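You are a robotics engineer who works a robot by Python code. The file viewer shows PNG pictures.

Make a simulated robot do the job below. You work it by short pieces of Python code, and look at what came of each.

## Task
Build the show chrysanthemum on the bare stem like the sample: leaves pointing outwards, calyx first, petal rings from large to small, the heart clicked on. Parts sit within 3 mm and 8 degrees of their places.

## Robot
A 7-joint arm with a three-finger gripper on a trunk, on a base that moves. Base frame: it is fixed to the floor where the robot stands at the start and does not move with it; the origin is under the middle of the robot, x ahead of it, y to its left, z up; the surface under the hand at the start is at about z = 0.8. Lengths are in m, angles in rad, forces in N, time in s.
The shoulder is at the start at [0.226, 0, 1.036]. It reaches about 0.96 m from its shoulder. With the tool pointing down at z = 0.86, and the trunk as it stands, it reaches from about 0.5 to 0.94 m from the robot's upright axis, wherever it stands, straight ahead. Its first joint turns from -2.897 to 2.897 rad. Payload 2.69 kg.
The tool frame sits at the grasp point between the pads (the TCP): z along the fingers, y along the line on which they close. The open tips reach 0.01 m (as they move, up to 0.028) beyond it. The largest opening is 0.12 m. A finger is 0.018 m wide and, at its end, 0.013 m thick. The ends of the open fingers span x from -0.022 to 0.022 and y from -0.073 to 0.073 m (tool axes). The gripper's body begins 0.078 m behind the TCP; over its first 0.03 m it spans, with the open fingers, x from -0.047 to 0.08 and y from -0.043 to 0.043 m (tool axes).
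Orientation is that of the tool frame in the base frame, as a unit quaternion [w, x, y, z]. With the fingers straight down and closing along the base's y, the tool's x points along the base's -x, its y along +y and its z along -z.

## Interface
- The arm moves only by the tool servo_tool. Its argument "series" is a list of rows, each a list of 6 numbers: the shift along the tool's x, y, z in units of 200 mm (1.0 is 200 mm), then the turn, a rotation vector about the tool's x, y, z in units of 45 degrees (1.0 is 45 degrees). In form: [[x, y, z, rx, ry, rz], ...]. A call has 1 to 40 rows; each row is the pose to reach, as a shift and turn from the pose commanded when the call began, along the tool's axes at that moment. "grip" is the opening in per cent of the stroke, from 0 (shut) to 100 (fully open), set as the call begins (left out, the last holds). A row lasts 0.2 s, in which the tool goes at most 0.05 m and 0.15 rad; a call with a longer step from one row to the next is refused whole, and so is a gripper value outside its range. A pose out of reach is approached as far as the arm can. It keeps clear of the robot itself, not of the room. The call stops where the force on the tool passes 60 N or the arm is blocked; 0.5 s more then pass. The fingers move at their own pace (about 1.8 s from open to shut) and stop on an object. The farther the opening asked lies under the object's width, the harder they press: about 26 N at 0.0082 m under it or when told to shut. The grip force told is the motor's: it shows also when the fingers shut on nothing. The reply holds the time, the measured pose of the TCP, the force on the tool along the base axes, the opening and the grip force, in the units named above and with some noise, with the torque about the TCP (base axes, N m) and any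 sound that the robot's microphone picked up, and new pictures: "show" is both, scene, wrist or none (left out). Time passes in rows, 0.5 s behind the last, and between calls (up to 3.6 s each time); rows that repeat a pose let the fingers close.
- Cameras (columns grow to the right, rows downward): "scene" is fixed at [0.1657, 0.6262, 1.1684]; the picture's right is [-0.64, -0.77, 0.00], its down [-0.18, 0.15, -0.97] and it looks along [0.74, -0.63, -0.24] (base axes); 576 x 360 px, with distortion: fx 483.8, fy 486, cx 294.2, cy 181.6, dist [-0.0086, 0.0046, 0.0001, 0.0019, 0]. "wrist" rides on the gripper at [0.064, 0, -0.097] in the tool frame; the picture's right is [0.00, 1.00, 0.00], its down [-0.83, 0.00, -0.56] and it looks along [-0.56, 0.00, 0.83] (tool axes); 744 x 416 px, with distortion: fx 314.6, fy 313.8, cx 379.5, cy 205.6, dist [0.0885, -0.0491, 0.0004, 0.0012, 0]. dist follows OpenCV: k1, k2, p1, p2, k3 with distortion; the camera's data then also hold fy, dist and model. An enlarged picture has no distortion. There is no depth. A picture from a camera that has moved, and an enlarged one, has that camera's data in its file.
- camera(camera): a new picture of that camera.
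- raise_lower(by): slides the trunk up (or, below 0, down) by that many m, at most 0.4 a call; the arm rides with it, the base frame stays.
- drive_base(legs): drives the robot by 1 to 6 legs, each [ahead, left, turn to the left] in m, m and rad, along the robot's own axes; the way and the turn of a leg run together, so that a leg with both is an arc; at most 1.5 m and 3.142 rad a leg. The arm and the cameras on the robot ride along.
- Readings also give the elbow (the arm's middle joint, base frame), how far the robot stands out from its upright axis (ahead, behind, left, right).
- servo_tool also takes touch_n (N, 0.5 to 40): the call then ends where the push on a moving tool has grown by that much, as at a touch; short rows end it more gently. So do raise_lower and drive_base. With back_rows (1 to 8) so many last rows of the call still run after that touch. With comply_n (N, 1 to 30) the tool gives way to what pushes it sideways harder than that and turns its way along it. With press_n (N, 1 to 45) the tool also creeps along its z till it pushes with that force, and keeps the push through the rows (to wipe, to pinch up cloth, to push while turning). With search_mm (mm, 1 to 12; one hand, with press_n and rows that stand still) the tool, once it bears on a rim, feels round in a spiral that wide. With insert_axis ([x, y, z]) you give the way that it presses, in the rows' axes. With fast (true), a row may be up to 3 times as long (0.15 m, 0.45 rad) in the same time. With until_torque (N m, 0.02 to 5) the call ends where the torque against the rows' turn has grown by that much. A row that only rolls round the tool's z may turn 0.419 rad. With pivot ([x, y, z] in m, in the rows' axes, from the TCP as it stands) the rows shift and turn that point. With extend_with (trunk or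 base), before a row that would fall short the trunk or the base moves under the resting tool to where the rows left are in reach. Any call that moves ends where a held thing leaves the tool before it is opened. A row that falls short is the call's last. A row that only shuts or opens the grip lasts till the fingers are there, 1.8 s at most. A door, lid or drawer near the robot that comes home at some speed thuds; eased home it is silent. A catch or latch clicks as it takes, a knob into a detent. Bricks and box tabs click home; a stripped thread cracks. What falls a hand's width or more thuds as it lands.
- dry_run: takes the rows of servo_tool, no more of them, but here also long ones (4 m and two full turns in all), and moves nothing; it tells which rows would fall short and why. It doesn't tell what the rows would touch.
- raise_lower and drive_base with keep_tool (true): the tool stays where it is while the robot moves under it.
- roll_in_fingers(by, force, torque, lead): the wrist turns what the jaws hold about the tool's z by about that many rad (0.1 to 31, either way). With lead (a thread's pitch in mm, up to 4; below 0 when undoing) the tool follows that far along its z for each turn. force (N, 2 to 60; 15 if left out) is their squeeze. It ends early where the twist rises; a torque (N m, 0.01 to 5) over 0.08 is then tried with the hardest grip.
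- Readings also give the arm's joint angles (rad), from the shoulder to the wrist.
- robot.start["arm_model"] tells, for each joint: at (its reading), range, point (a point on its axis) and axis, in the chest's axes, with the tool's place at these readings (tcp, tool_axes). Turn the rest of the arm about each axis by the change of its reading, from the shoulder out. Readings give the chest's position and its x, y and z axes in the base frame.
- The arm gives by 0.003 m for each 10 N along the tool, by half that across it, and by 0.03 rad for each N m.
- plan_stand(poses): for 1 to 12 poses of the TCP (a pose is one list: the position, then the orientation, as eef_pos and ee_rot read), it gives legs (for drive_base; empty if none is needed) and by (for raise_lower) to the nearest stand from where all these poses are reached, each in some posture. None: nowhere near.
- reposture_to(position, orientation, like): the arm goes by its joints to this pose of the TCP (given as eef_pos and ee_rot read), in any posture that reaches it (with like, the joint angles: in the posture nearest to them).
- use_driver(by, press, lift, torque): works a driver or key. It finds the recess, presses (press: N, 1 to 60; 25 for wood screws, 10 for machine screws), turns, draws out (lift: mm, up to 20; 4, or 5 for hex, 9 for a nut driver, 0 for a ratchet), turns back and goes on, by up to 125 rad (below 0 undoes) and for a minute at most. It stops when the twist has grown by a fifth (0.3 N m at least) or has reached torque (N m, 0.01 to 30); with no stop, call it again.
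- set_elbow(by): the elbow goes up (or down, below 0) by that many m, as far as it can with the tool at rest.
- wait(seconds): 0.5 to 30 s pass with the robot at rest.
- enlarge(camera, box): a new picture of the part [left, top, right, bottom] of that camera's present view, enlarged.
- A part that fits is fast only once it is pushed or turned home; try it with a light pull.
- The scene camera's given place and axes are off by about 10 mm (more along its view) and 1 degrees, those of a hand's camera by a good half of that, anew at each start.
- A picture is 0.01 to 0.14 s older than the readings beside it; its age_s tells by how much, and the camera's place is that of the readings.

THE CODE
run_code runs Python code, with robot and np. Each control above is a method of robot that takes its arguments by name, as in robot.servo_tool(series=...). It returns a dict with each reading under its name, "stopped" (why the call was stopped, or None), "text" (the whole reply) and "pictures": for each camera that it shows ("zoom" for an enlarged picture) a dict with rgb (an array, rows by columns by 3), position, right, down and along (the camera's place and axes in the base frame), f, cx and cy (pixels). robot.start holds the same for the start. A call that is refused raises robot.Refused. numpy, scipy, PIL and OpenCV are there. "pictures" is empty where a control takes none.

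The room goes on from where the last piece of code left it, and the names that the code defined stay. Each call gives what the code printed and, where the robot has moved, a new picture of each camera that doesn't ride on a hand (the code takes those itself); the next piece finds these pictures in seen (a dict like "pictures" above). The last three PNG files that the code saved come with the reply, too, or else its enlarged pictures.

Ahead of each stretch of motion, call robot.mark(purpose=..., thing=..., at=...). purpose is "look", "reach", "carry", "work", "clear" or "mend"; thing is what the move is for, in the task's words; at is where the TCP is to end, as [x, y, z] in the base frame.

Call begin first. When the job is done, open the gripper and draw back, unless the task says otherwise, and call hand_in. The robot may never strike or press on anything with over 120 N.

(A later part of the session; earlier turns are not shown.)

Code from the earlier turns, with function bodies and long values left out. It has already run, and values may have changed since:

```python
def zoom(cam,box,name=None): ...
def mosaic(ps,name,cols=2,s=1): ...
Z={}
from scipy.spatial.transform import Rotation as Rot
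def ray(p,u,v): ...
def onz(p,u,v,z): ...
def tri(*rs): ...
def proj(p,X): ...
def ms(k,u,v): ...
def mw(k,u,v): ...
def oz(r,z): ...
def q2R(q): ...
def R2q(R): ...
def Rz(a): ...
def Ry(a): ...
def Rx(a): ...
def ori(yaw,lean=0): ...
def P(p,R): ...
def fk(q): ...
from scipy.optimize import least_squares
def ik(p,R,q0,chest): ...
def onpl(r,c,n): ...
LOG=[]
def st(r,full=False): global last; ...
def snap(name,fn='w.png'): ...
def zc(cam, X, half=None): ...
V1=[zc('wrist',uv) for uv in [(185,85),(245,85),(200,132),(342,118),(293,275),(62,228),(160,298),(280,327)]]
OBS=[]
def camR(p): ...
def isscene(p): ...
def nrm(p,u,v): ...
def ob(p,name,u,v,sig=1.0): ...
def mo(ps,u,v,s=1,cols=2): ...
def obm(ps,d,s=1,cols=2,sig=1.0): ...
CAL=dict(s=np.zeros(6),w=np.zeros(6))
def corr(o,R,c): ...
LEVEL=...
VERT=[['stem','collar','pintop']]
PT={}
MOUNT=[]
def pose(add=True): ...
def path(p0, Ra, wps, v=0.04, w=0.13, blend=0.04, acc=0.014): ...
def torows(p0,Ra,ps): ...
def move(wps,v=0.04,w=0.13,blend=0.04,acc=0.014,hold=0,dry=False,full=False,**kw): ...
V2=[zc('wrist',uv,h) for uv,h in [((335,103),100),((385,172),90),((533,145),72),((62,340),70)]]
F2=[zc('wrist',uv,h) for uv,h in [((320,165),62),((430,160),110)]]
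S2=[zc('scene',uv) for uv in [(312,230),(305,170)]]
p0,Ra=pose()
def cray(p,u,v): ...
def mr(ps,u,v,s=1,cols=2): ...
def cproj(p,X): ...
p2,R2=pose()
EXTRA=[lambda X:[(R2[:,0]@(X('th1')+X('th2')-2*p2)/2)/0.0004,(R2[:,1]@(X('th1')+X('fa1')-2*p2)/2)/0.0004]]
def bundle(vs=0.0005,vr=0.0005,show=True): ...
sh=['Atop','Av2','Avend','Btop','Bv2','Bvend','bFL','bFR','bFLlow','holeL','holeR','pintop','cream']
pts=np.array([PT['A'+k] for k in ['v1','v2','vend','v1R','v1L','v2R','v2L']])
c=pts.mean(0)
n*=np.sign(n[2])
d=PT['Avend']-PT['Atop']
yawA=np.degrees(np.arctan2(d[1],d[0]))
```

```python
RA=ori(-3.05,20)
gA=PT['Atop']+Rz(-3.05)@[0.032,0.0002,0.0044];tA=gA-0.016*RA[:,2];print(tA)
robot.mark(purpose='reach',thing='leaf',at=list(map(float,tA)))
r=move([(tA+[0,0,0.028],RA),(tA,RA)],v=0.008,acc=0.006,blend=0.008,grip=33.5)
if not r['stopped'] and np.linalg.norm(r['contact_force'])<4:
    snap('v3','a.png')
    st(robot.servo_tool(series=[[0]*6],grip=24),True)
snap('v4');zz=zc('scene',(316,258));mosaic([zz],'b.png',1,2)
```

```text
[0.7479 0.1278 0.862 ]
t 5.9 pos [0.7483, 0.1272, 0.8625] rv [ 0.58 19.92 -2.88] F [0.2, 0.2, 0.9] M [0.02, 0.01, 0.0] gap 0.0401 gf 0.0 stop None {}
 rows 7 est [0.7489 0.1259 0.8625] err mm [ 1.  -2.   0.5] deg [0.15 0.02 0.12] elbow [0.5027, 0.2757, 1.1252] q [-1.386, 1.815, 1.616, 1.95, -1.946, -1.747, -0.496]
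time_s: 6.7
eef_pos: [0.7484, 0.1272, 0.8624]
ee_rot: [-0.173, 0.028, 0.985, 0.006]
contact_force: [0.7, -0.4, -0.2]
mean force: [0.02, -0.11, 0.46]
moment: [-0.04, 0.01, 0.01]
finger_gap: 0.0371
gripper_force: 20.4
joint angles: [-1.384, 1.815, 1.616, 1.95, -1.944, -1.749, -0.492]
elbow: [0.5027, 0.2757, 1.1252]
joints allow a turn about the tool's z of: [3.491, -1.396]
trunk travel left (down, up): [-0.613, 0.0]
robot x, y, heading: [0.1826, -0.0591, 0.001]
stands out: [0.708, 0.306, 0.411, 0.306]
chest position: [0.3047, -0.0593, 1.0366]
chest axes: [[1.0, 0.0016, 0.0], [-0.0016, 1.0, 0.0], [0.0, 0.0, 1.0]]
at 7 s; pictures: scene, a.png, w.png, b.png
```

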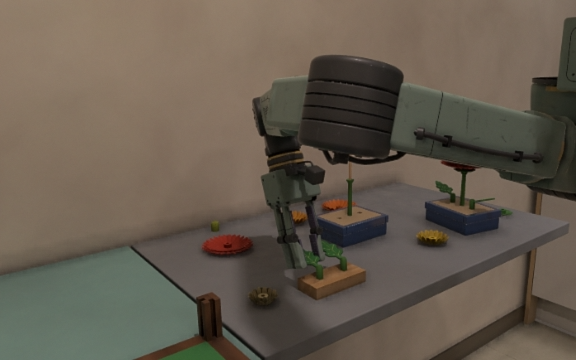

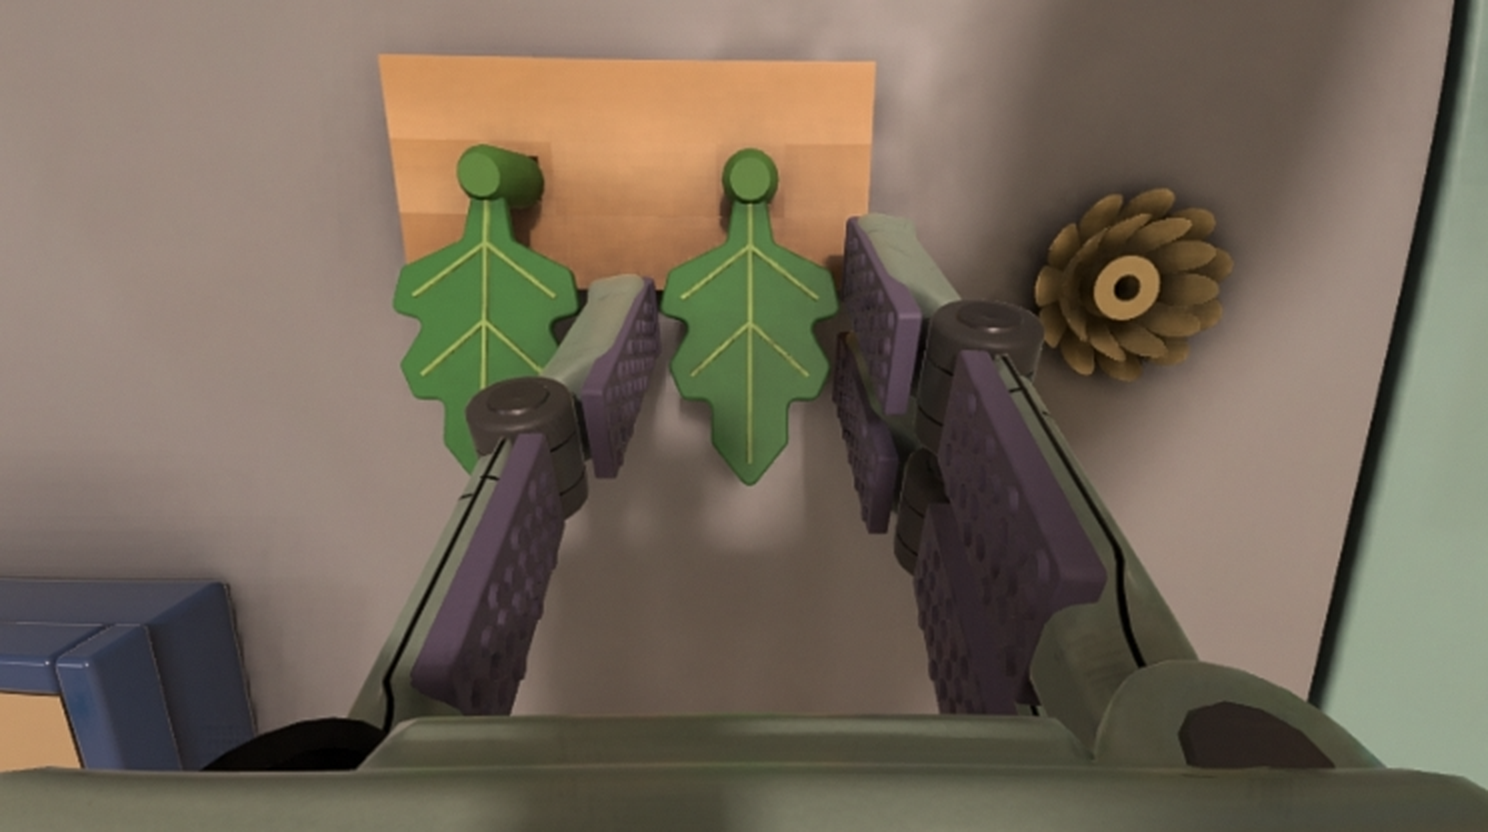

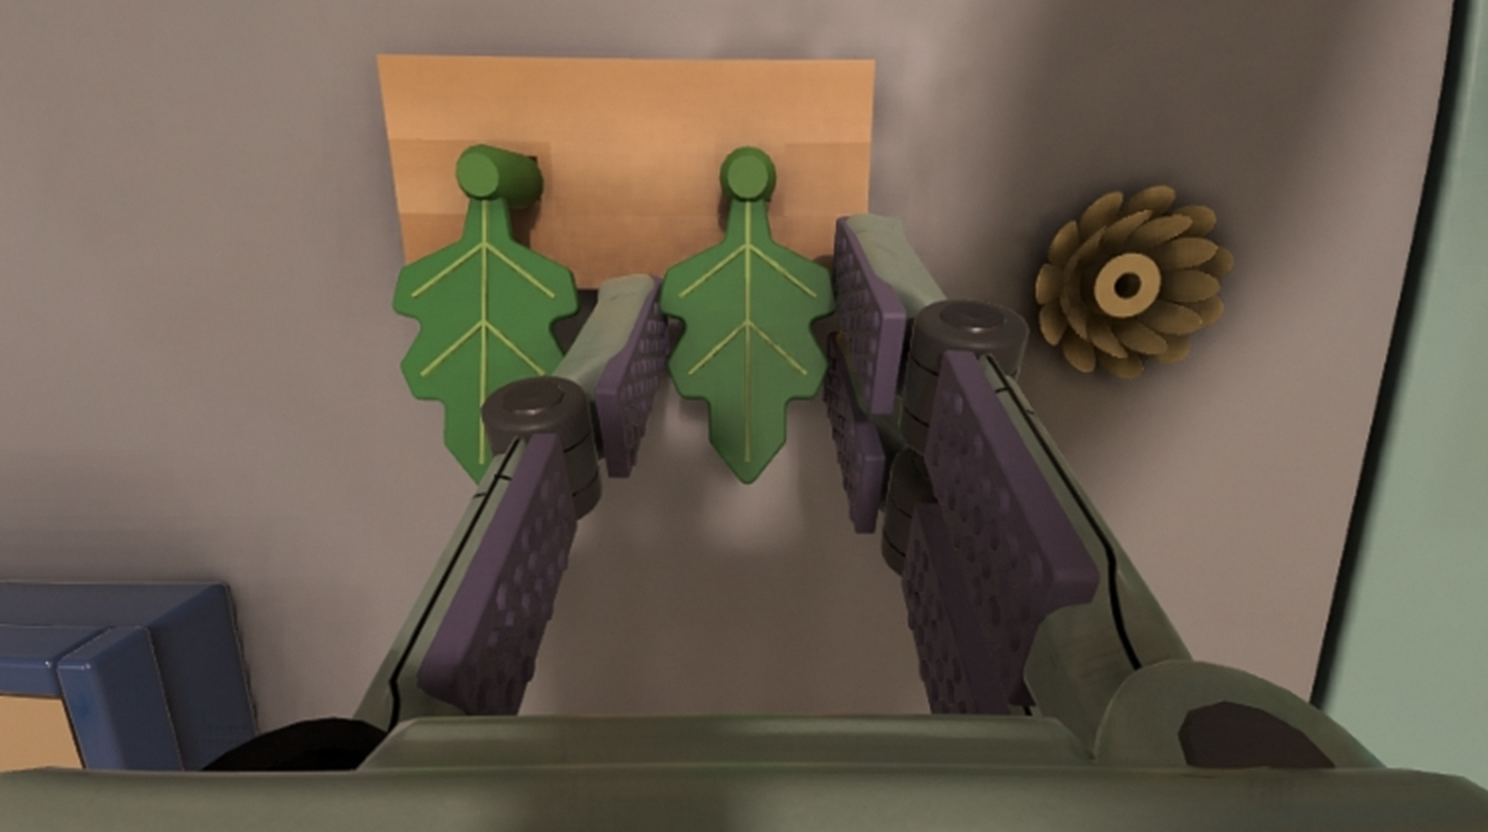

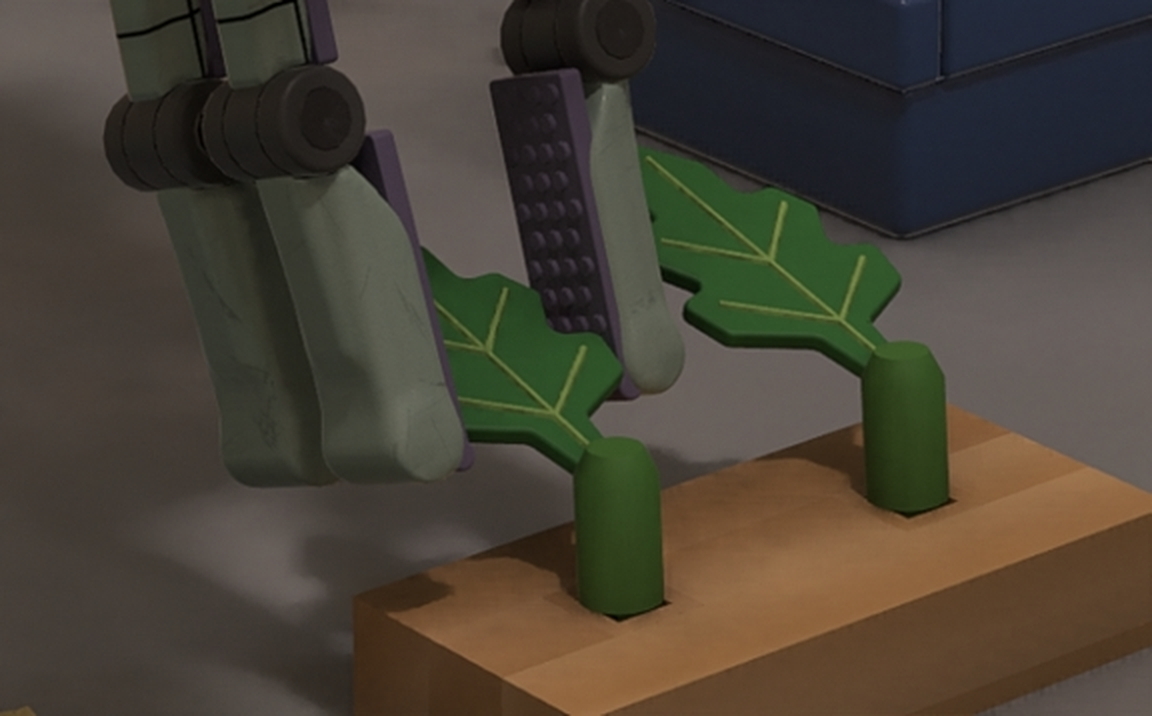

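```python
V4=[zc('wrist',uv,h) for uv,h in [((315,85),135),((375,160),165),((245,160),165),((563,143),80)]]
mosaic(V4,'a.png');S4=[zz]
pose_cam=pose
print(pose_cam()[0],last['eef_pos'])
# tracked pose: commanded increments, pulled gently towards the readings
pc,Rc=pose_cam()
EST=dict(p=np.mean([pc,[0.7489,0.1259,0.8625],[0.7483,0.1272,0.8625],last['eef_pos'],tA,tA],0),R=Rot.from_matrix([Rc,q2R(last['ee_rot']),q2R(LOG[-2]['ee_rot']),RA,RA]).mean().as_matrix())
def pose(): return EST['p'].copy(),EST['R'].copy()
def upd(pp,RR,k=0.3):
    pc,Rc=pose_cam();pm=(pc+np.array(last['eef_pos']))/2;Rm=Rot.from_matrix([Rc,q2R(last['ee_rot'])]).mean().as_matrix()
    print(' cam-pred',((pc-pp)*1000).round(1),'eef-pred',((np.array(last['eef_pos'])-pp)*1000).round(1),'rot',np.degrees(Rot.from_matrix(Rm@RR.T).as_rotvec()).round(2))
    if last['stopped'] or np.linalg.norm(pm-pp)>0.004: k=1
    EST['p']=pp+k*(pm-pp);EST['R']=Rot.from_rotvec(k*Rot.from_matrix(Rm@RR.T).as_rotvec()).as_matrix()@RR
def move(wps,v=0.04,w=0.13,blend=0.04,acc=0.014,hold=0,dry=False,full=False,pre=0,**kw):
    p0,Ra=pose()
    wps=[(np.array(a,float),Ra if b is None else b) for a,b in wps]
    rows=[[0.]*6]*pre+torows(p0,Ra,path(p0,Ra,wps,v,w,blend,acc));rows+=[rows[-1]]*hold
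    if dry: print(len(rows),robot.dry_run(series=rows)['text']);return
    r=st(robot.servo_tool(series=rows,**kw),full)
    if not full:
        known=('time_s','eef_pos','ee_rot','contact_force','moment','finger_gap','gripper_force','joint','elbow','trunk','robot x','stands','chest')
        for l in r['text'].split('\n'):
            if not l.startswith(known): print('  >',l)
    upd(*wps[-1]);print(' rows',len(rows),'est',EST['p'],'elbow',r['elbow'],'q',r['joint angles'])
    return r
def grip(g):
    r=st(robot.servo_tool(series=[[0]*6],grip=g));upd(*pose(),k=0.2);return r
def mark(pu,th,at): robot.mark(purpose=pu,thing=th,at=[float(x) for x in at])
pG,RG=pose();print(pG)
RL=Rz(90)@RG
offA=pG-np.r_[PT['Atop'][:2],PT['bFL'][2]]
tL=PT['holeL']+Rz(90)@offA;print(offA,tL)
wp=[(pG+[0,0,0.062],RG),(tL+[0,0.02,0.042],RL),(tL+[0,0,0.026],RL)]
move(wp,dry=True,blend=[0.03,0.03])
mark('carry','leaf',tL)
r=move(wp,blend=[0.03,0.03],acc=0.007,hold=1)
snap('v5');S5=[zc('scene',PT['holeL']+[0,0,0.02])];mosaic(S5,'b.png',1,2)
```

```text
[0.749  0.1259 0.8624] [0.7484, 0.1272, 0.8624]
[0.7484 0.127  0.8623]
[ 0.0379 -0.0026  0.0421] [ 0.8632 -0.0313  0.8864]
17 every row is in reach
t 11.0 pos [0.863, -0.0309, 0.9131] rv [-15.35  16.11  85.73] F [1.1, -0.4, 0.1] M [0.01, -0.03, 0.01] gap 0.0371 gf 20.1 stop None {}
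 cam-pred [-0.3 -1.1 -0.8] eef-pred [-0.2  0.4  0.7] rot [-0.33 -0.14 -0.14]
 rows 21 est [ 0.8631 -0.0314  0.9124] elbow [0.5672, 0.2464, 1.1424] q [-1.194, 1.862, 1.532, 1.873, -2.154, -1.319, -2.147]
at 11 s; pictures: scene, a.png, w.png, b.png
```

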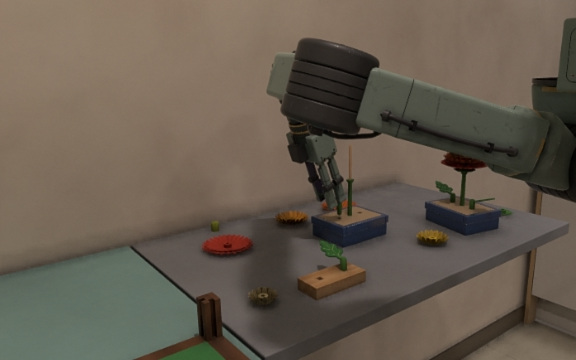

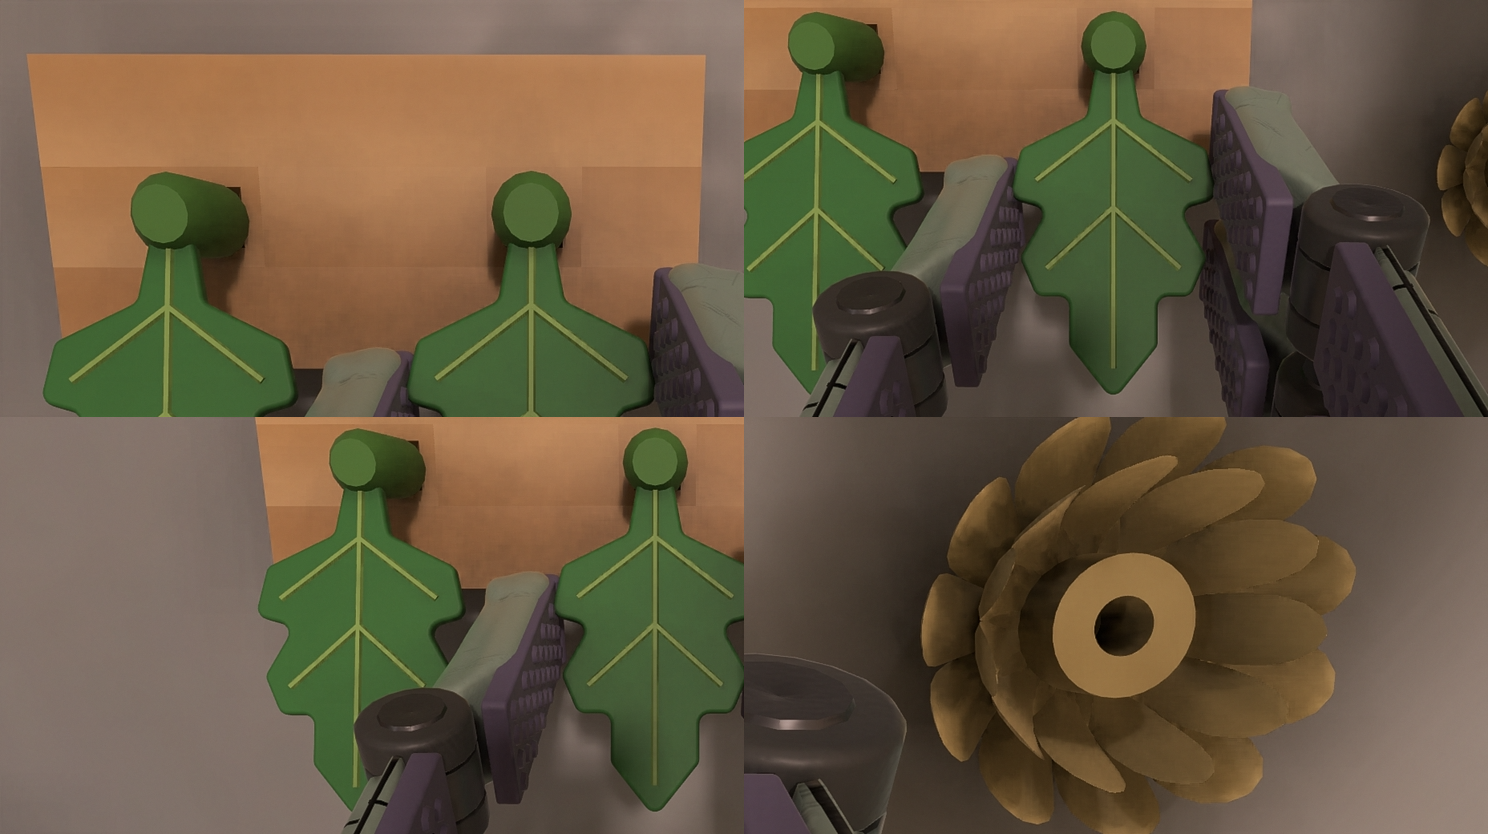

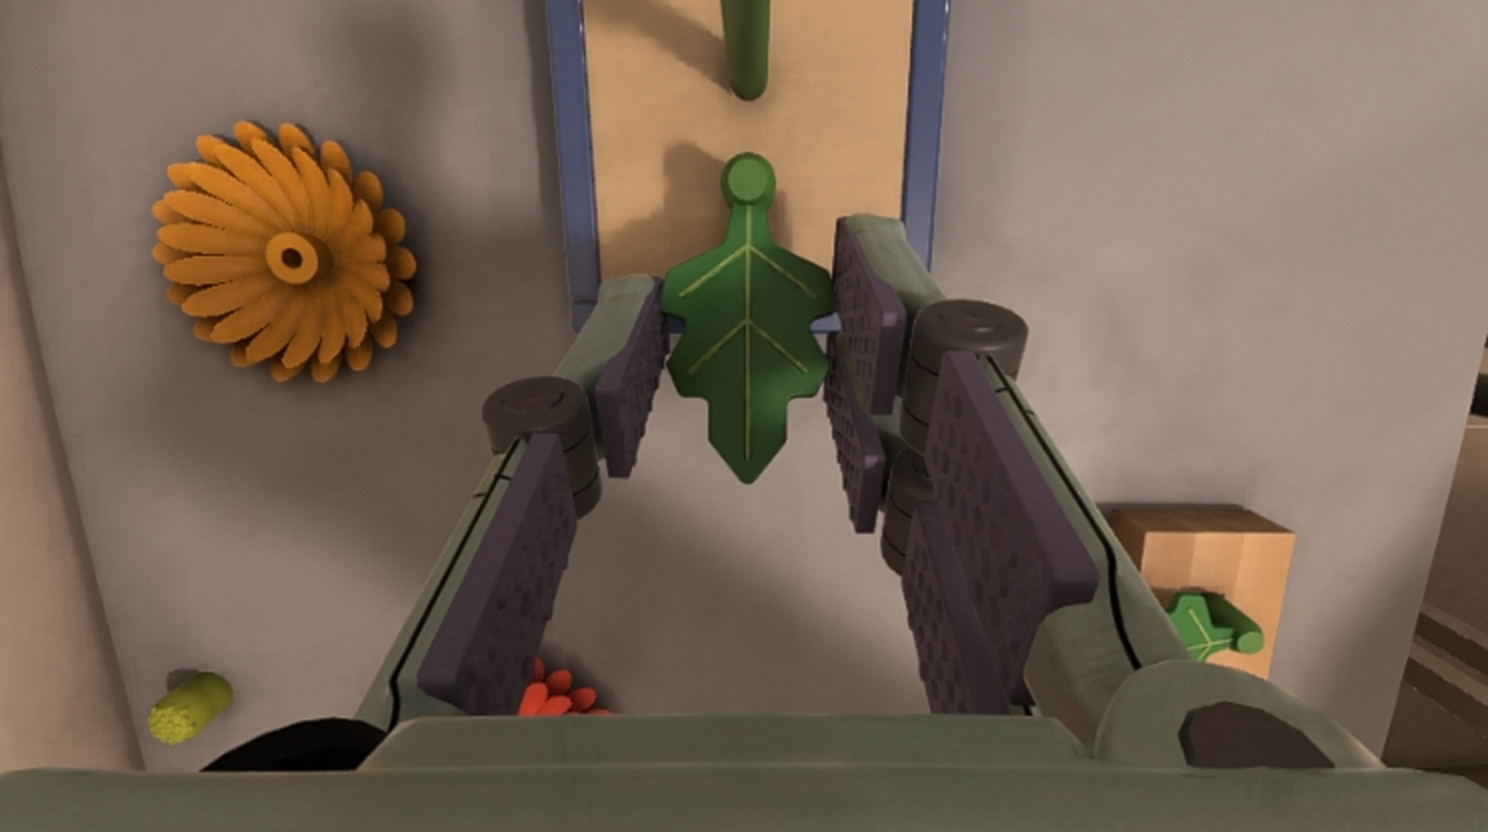

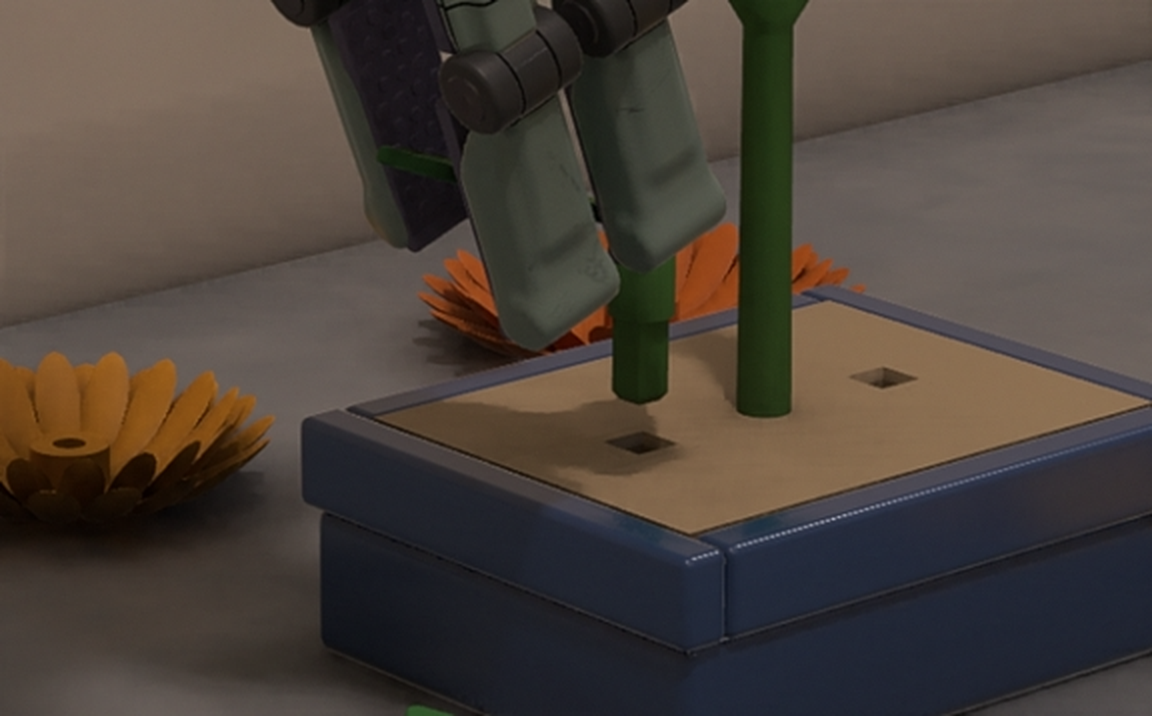

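```python
V5=[zc('wrist',uv,h) for uv,h in [((375,60),110),((375,160),165),((143,126),125),((600,290),80),((95,352),62)]]
mosaic(V5,'a.png')
S5=[zc('scene',PT['holeL']+[0,0,0.015],24),zc('scene',PT['pintop'])];mosaic(S5,'b.png',2,1.4)
```

```text
at 11 s; pictures: a.png, b.png
```

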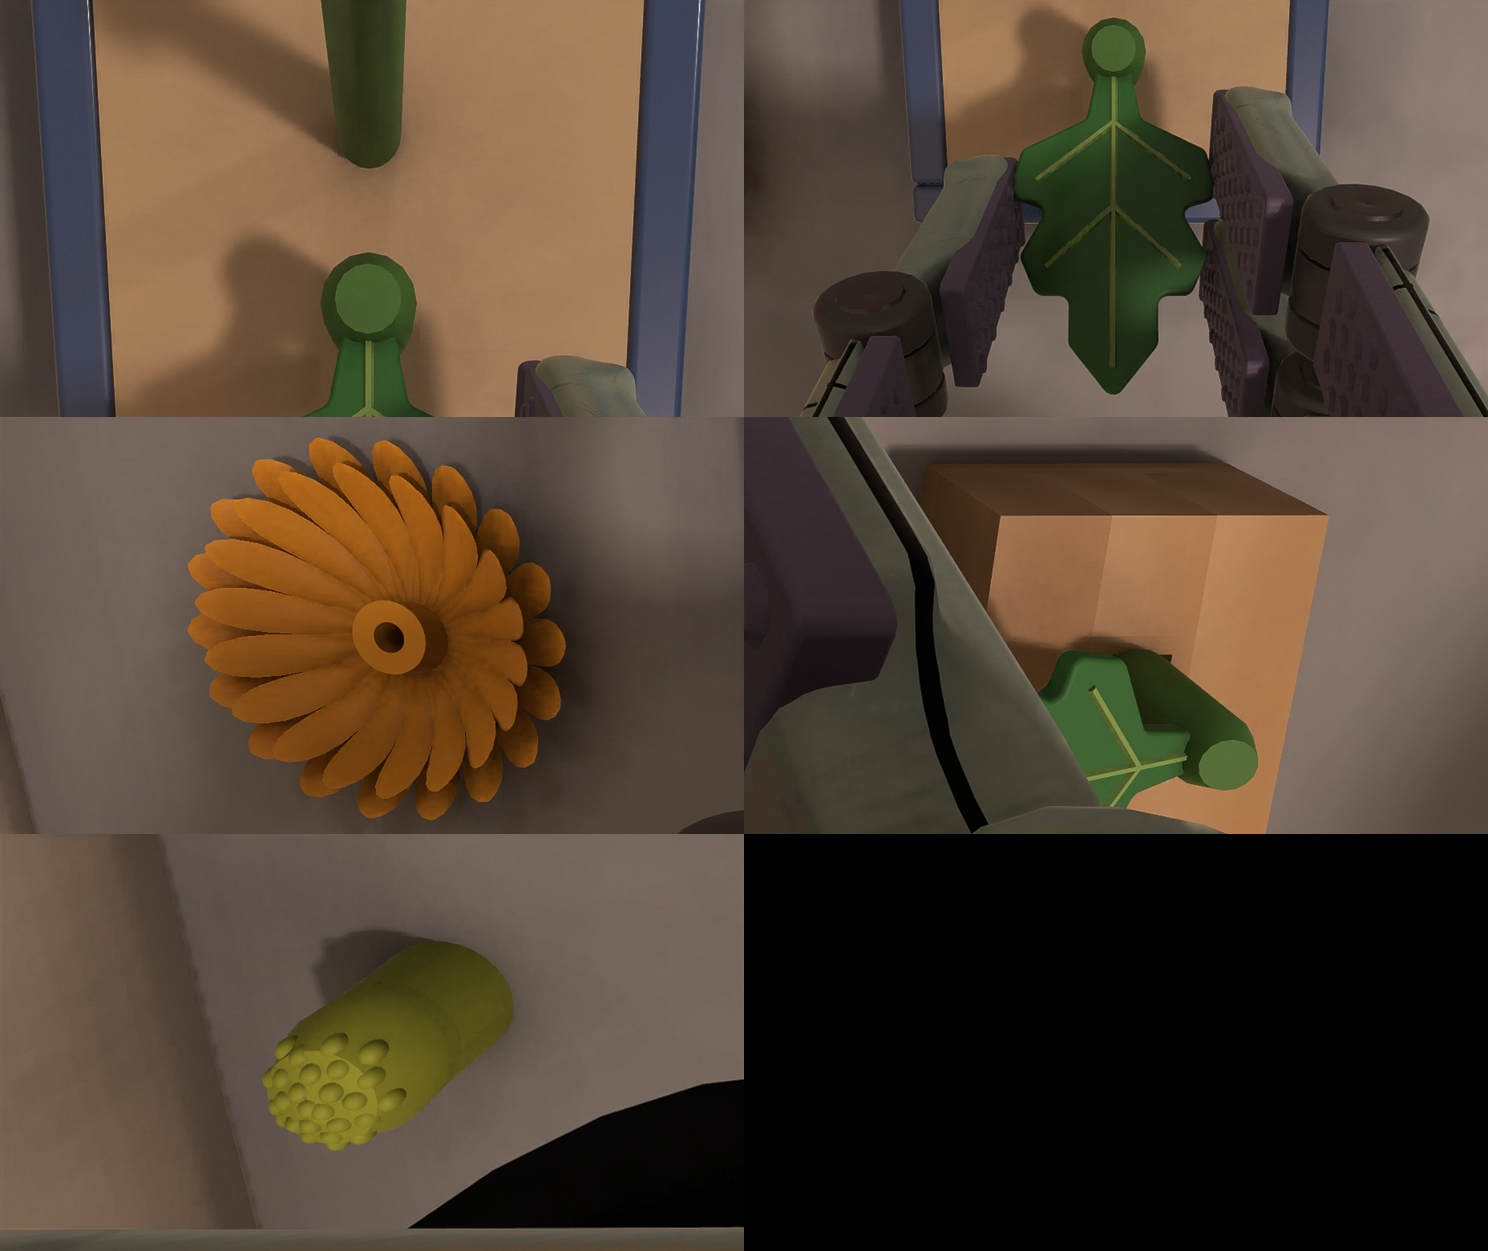

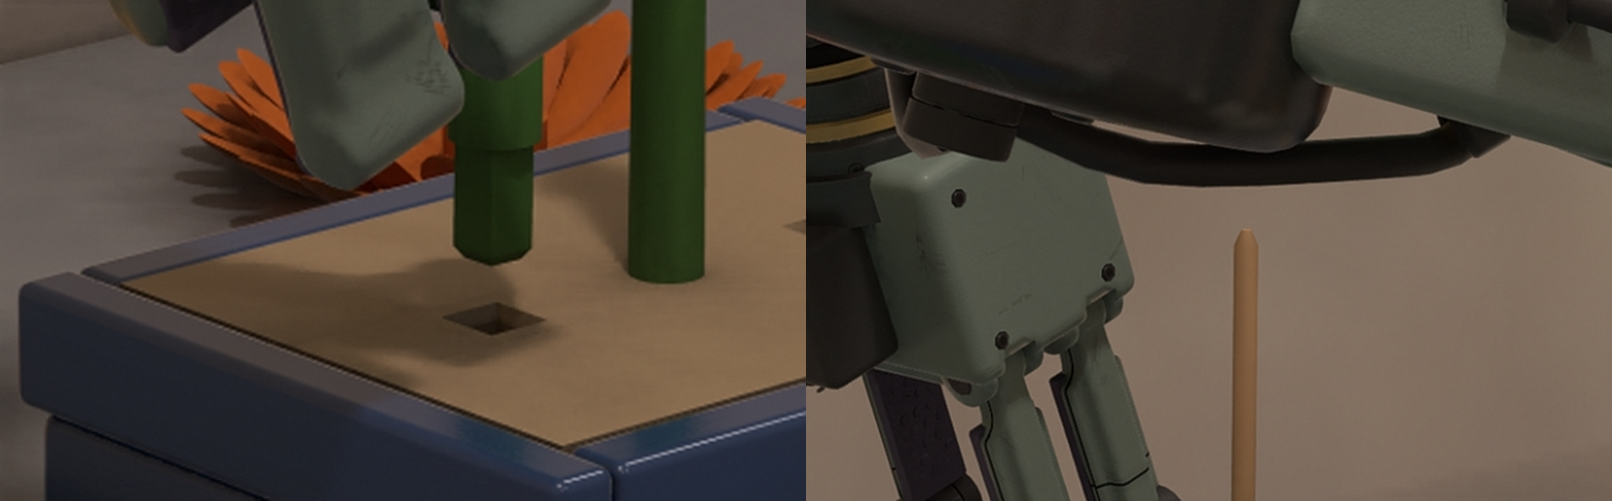

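```python
p0,Ra=pose();tL=np.r_[p0[0],p0[1]-0.0004,0.8858]
mark('carry','leaf',tL)
r=move([(tL+[0,0,0.02],None),(tL,None)],v=0.003,acc=0.001,touch_n=5,hold=2)
snap('v6');S6=[zc('scene',PT['holeL']+[0,0,0.012],24),zc('wrist',(375,160),165)];mosaic(S6,'b.png',2,1.1)
```

```text
t 14.0 pos [0.862, -0.0312, 0.8876] rv [-15.1   15.98  85.76] F [0.0, -0.6, 2.2] M [-0.13, -0.01, 0.02] gap 0.0371 gf 20.1 stop None {}
  > mean force: [0.74, -0.59, 2.31]
 cam-pred [-0.3  1.   0.4] eef-pred [-1.1  0.6  1.8] rot [ 0.1  -0.07 -0.12]
 rows 14 est [ 0.8629 -0.0316  0.8861] elbow [0.5669, 0.2544, 1.1333] q [-1.189, 1.845, 1.581, 1.885, -2.122, -1.279, -2.142]
at 14 s; pictures: scene, w.png, b.png
```

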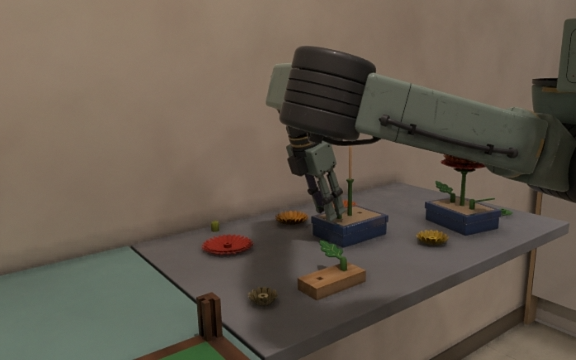

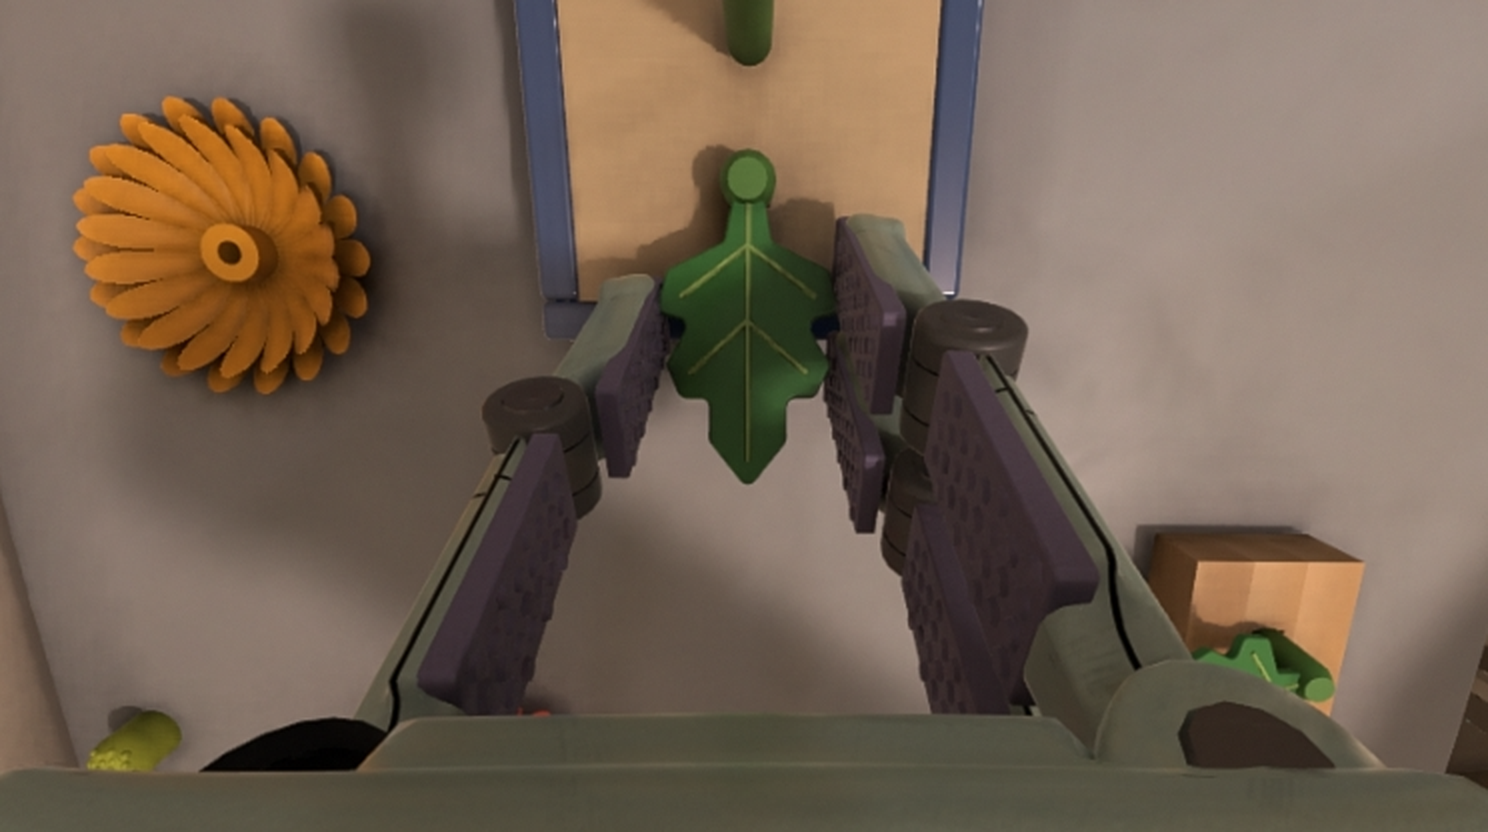

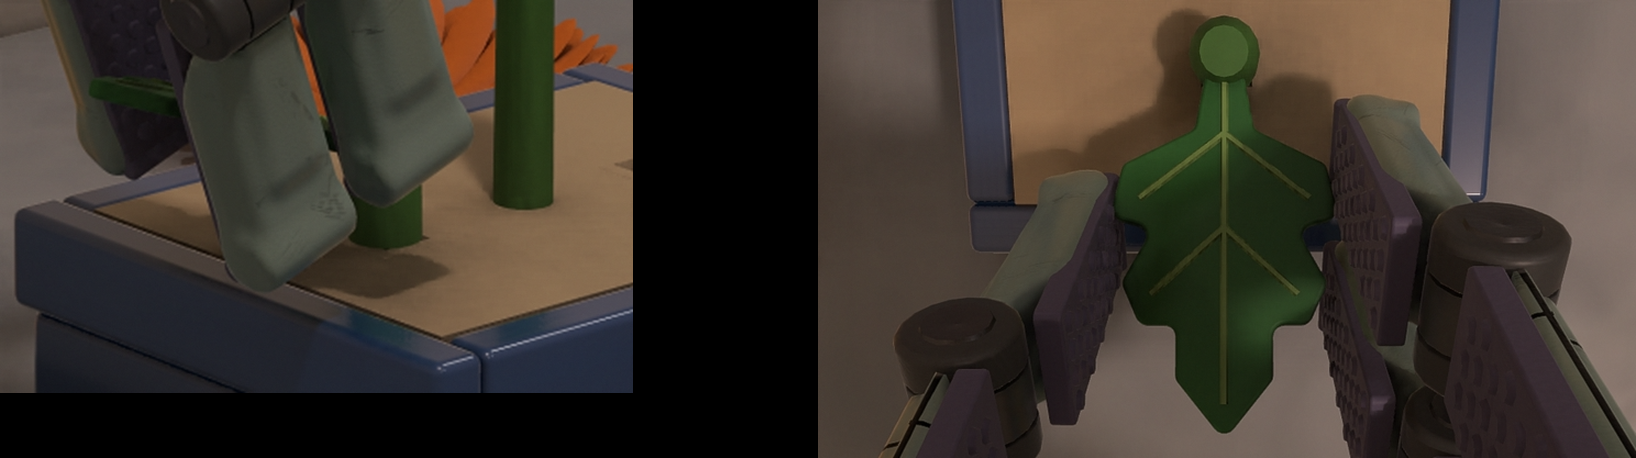

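```python
obm(V4,dict(bFR=(26,54),bFL=(706,56),Btop=(159.5,209),Bv1=(359,538),Bv2=(357.5,626),Bvend=(355,787),Bv1L=(280,599),Bv1R=(436,599),Bv2L=(289,686),Bv2R=(425,687),cream=(1124,625.5)))
obm(V5,dict(amber=(389,637),bFR=(1328,515),bBR=(1001,516),bFRlow=(1227,463),Btop=(1228,765),Bv1=(1139,768),Bv1L=(1093,690)))
obm(V5,dict(stem=(368.5,135)),sig=1.5)
obm(V5,dict(heart=(322,1097)),sig=4);obm(V1[4:],dict(heart=(1103,661)),sig=2);obm([Z['red']],dict(heart=(294,141)),1.4,sig=2)
bundle(0.0007,0.002,show=sh+['heart','amber','red','orange','yellow'])
for n in ['th1','th2','fa1']: print(n,R2.T@(PT[n]-p2))
print(PT['Btop']-PT['Atop'],PT['Bvend']-PT['Avend'])
```

```text
rms 0.4398591169586874 cost 31.842912082101908 
scene [-0.0067  0.0024 -0.0082 -0.0008 -0.0037  0.0153] [0.002  0.0019 0.002  0.0011 0.0024 0.0016] 
wrist [ 0.0022  0.0059 -0.0032  0.0051  0.0048  0.0022] [0.0006 0.001  0.0015 0.0019 0.0015 0.0026]
[('Btop', array([0.7221, 0.1265, 0.9741]), array([1. , 2.6]))]
[0.45   0.3185 1.1296] [-0.0004  0.0004 -0.      0.0005 -0.0006 -0.0005]
[0.6299 0.2596 1.1293] [ 0.0003  0.     -0.0004  0.0017 -0.0002 -0.0008]
[0.7182 0.1233 1.015 ] [-0.0005 -0.0003  0.0003 -0.0012  0.0002  0.0003]
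[0.7221 0.1265 0.9741] [ 0.0005 -0.0005  0.0006  0.0013  0.0009  0.0011]
[ 0.8619 -0.0586  1.0235] [ 0.0001  0.0004 -0.0006 -0.0019 -0.      0.    ]
Atop [0.7105 0.1295 0.8421] [0.0006 0.0004 0.0016]
Av2 [0.739  0.128  0.8472] [0.0005 0.0004 0.0016]
Avend [0.7668 0.1265 0.8549] [0.0006 0.0004 0.0016]
Btop [0.7076 0.0756 0.8421] [0.0006 0.0005 0.0016]
Bv2 [0.7362 0.074  0.8472] [0.0006 0.0005 0.0016]
Bvend [0.7638 0.0726 0.8552] [0.0006 0.0005 0.0016]
bFL [0.6851 0.1589 0.8197] [0.0006 0.0005 0.0016]
bFR [0.6793 0.049  0.8198] [0.0006 0.0005 0.0016]
bFLlow [0.6852 0.1588 0.7991] [0.0006 0.0005 0.0016]
holeL [ 0.8607 -0.0696  0.844 ] [0.0009 0.0009 0.0017]
holeR [ 0.8576 -0.1297  0.844 ] [0.0011 0.001  0.0017]
pintop [ 0.8594 -0.0996  0.999 ] [0.0009 0.0008 0.0017]
cream [0.739  0.225  0.8096] [0.0006 0.0005 0.0016]
heart [1.0869 0.1042 0.8188] [0.0012 0.001  0.0017]
amber [ 1.0113 -0.0615  0.8096] [0.001  0.0009 0.0016]
red [0.9751 0.1416 0.8096] [0.0009 0.0007 0.0016]
orange [ 1.0048 -0.2153  0.8096] [0.0017 0.0014 0.0016]
yellow [ 0.7119 -0.1935  0.8096] [0.0015 0.0017 0.0016]
th1 [ 0.0089 -0.0222  0.0281]
th2 [-0.0092 -0.0223  0.0281]
fa1 [0.0214 0.022  0.0287]
[-0.0029 -0.0539 -0.    ] [-0.003  -0.0539  0.0003]
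at 14 s; pictures: none, as the robot has not moved
```

```python
tB=pG+np.array([-0.0029,-0.0539,0])
p0,Ra=pose()
mark('clear','leaf',p0+[0,0.01,0.05])
grip(39)
mark('reach','leaf',tB)
r=move([(p0+[0,0.003,0.05],Ra),(tB+[0,0,0.07],RG),(tB,RG)],blend=[0.025,0.04],acc=0.008)
snap('v7');V7=[zc('wrist',(375,160),165),zc('scene',PT['holeL']+[0,0.01,0.012],30)];mosaic(V7,'b.png')
```

```text
t 14.6 pos [0.8626, -0.0316, 0.8848] rv [-15.1   15.98  85.76] F [-1.2, 0.8, -0.5] M [0.01, -0.01, -0.01] gap 0.0469 gf 0.0 stop None {}
 cam-pred [ 0.5  0.4 -0.4] eef-pred [-0.3 -0.  -1.3] rot [ 0.06 -0.04 -0.08]
t 19.0 pos [0.7454, 0.0724, 0.8612] rv [ 0.35 20.16 -3.11] F [0.4, 0.7, -0.6] M [0.01, 0.03, -0.04] gap 0.0469 gf 0.0 stop None {}
 cam-pred [ 0.5 -0.6  0.4] eef-pred [-0.1 -0.7 -1.1] rot [-0.22  0.24 -0.03]
 rows 20 est [0.7456 0.0729 0.8622] elbow [0.5279, 0.2734, 1.1124] q [-1.312, 1.78, 1.574, 2.019, -1.972, -1.758, -0.653]
at 19 s; pictures: scene, w.png, b.png
```

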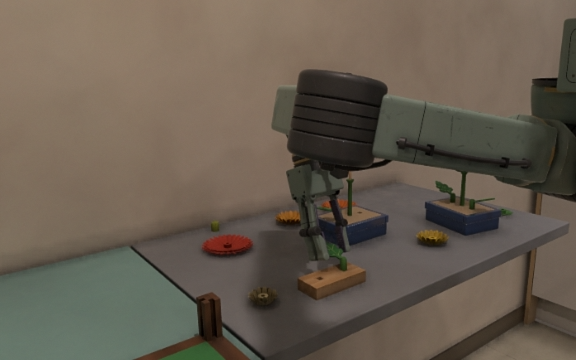

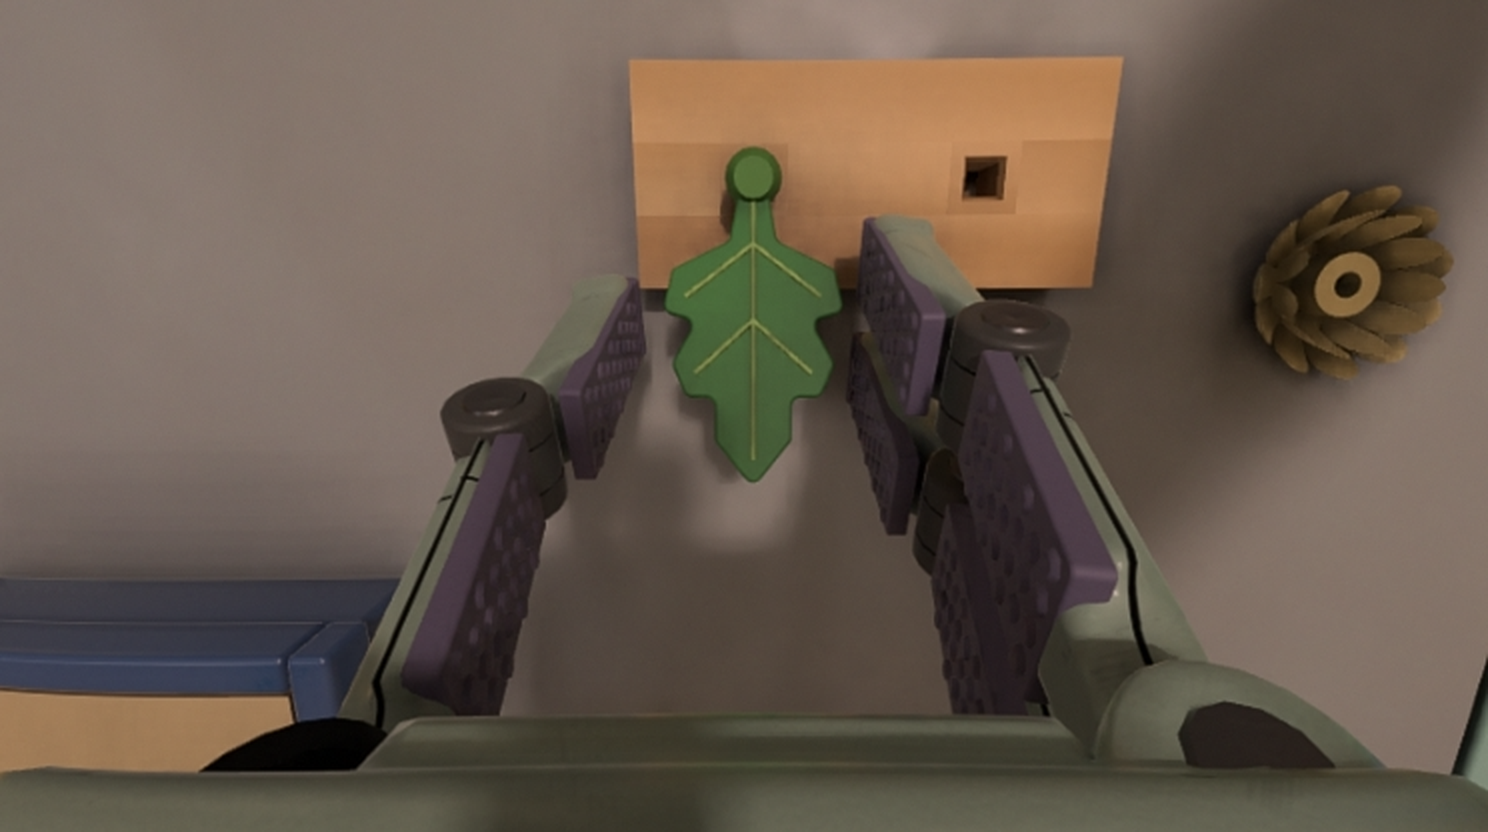

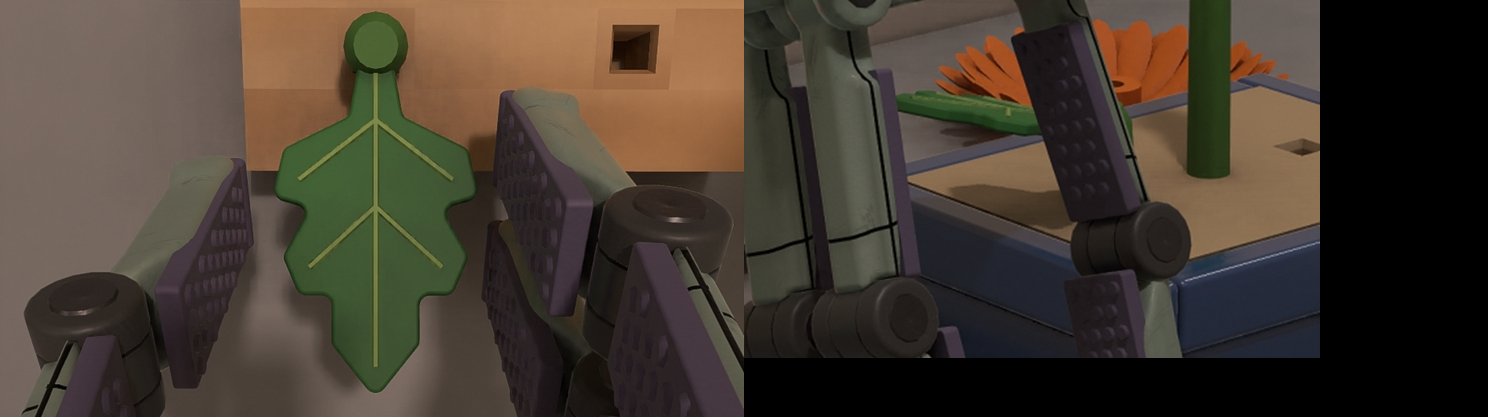

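```python
grip(24)
SM=[Z[k] for k in ['s_top','s_bot','pot','leaf']]
sam=oz(mr(SM,1157,253,1.4),PT['stem'][2]);cal0=oz(mr(SM,1500,287,1.4),PT['red'][2]);print('sample',sam,'calyx',cal0)
def atxy(r,xy):
    o,d=r;t=((np.array(xy[:2])-o[:2])@d[:2])/(d[:2]@d[:2]);return o+t*d
for n,uv in dict(top=(392,62),collar=(370,390),redL=(167,305),redR=(593,328),calL=(279,366),calR=(467,374),orL=(193,253),orR=(572,270),amL=(222,213),amR=(548,227),yeL=(257,170),yeR=(520,178),crL=(294,133),crR=(486,139)).items():
    X=atxy(mr(SM,*uv,1.4),sam);print(n,round(X[2],4),round(np.linalg.norm(X[:2]-sam[:2]),4))
print(PT['collar'])
def boxpts(x,y,z,d=0.008):
    g=[np.linspace(a,b,int(abs(b-a)/d)+2) for a,b in (x,y,z)];return np.stack(np.meshgrid(*g),-1).reshape(-1,3)
def handpts(gap):
    h=gap/2
    return np.vstack([boxpts((-.022,.022),(h,h+.022),(-.08,.028)),boxpts((-.01,.01),(-h-.022,-h),(-.08,.028)),boxpts((-.047,.047),(-.045,.045),(-.27,-.078)),boxpts((.04,.098),(-.02,.02),(-.14,-.088))])
def clear_(wps,gap,held=None,obst=None,**kw):
    p0,Ra=pose();ps=path(p0,Ra,[(np.array(a,float),Ra if b is None else b) for a,b in wps],**kw)
    H=handpts(gap) if held is None else np.vstack([handpts(gap),held])
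    ob_=dict(pin=(PT['stem'],0.008,1.0),sam=(sam,0.055,0.96),samtop=(sam,0.035,1.01));ob_.update(obst or {})
    out={}
    for n,(c,rad,top) in ob_.items():
        ds=[]
        for a,B in ps:
            W=H@B.T+a;ds.append(np.hypot(np.maximum(np.linalg.norm(W[:,:2]-c[:2],axis=1)-rad,0),np.maximum(W[:,2]-top,0)).min())
        out[n]=(round(min(ds),3),int(np.argmin(ds)))
    print('clearance',out,'of',len(ps))
pG2,RG2=pose()
RRt=Rz(-90)@RG;tR=PT['holeR']+Rz(-90)@offA;tR[2]=0.8858;print(tR)
wp=[(pG2+[0,0,0.075],RG),([0.775,-0.155,0.945],Rz(-70)@RG),(tR+[0,-0.005,0.045],RRt),(tR+[0,0,0.026],RRt)]
leafpts=(boxpts((-.044,.025),(-.02,.02),(-.06,-.005)))@RG
clear_(wp,0.037,leafpts,blend=[0.035,0.05,0.02],acc=0.007)
move(wp,dry=True,blend=[0.035,0.05,0.02],acc=0.007)
V7=[zc('wrist',(375,160),165)];mosaic(V7,'b.png',1)
```

```text
t 20.1 pos [0.7455, 0.0724, 0.8611] rv [ 0.69 20.05 -3.  ] F [1.2, 0.0, 0.0] M [-0.03, 0.03, -0.07] gap 0.0367 gf 22.9 stop None {}
 cam-pred [ 0.7 -0.6  0.7] eef-pred [-0.1 -0.5 -1.1] rot [ 0.12 -0.01  0.04]
sample [ 0.7364 -0.3421  0.844 ] calyx [ 0.7108 -0.4875  0.8096]
top 1.0117 0.0003
collar 0.9229 0.0001
redL 0.9439 0.0537
redR 0.9435 0.0542
calL 0.9283 0.0238
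calR 0.9289 0.024
orL 0.9585 0.0478
orR 0.9586 0.0479
amL 0.9697 0.0409
amR 0.9697 0.0412
yeL 0.9817 0.0326
yeR 0.9823 0.0334
crL 0.992 0.0238
crR 0.9922 0.0243
[ 0.8594 -0.0996  0.923 ]
[ 0.855  -0.1676  0.8858]
clearance {'pin': (np.float64(0.01), 10), 'sam': (np.float64(0.066), 14), 'samtop': (np.float64(0.067), 14)} of 20
20 every row is in reach
at 20 s; pictures: scene, b.png
```

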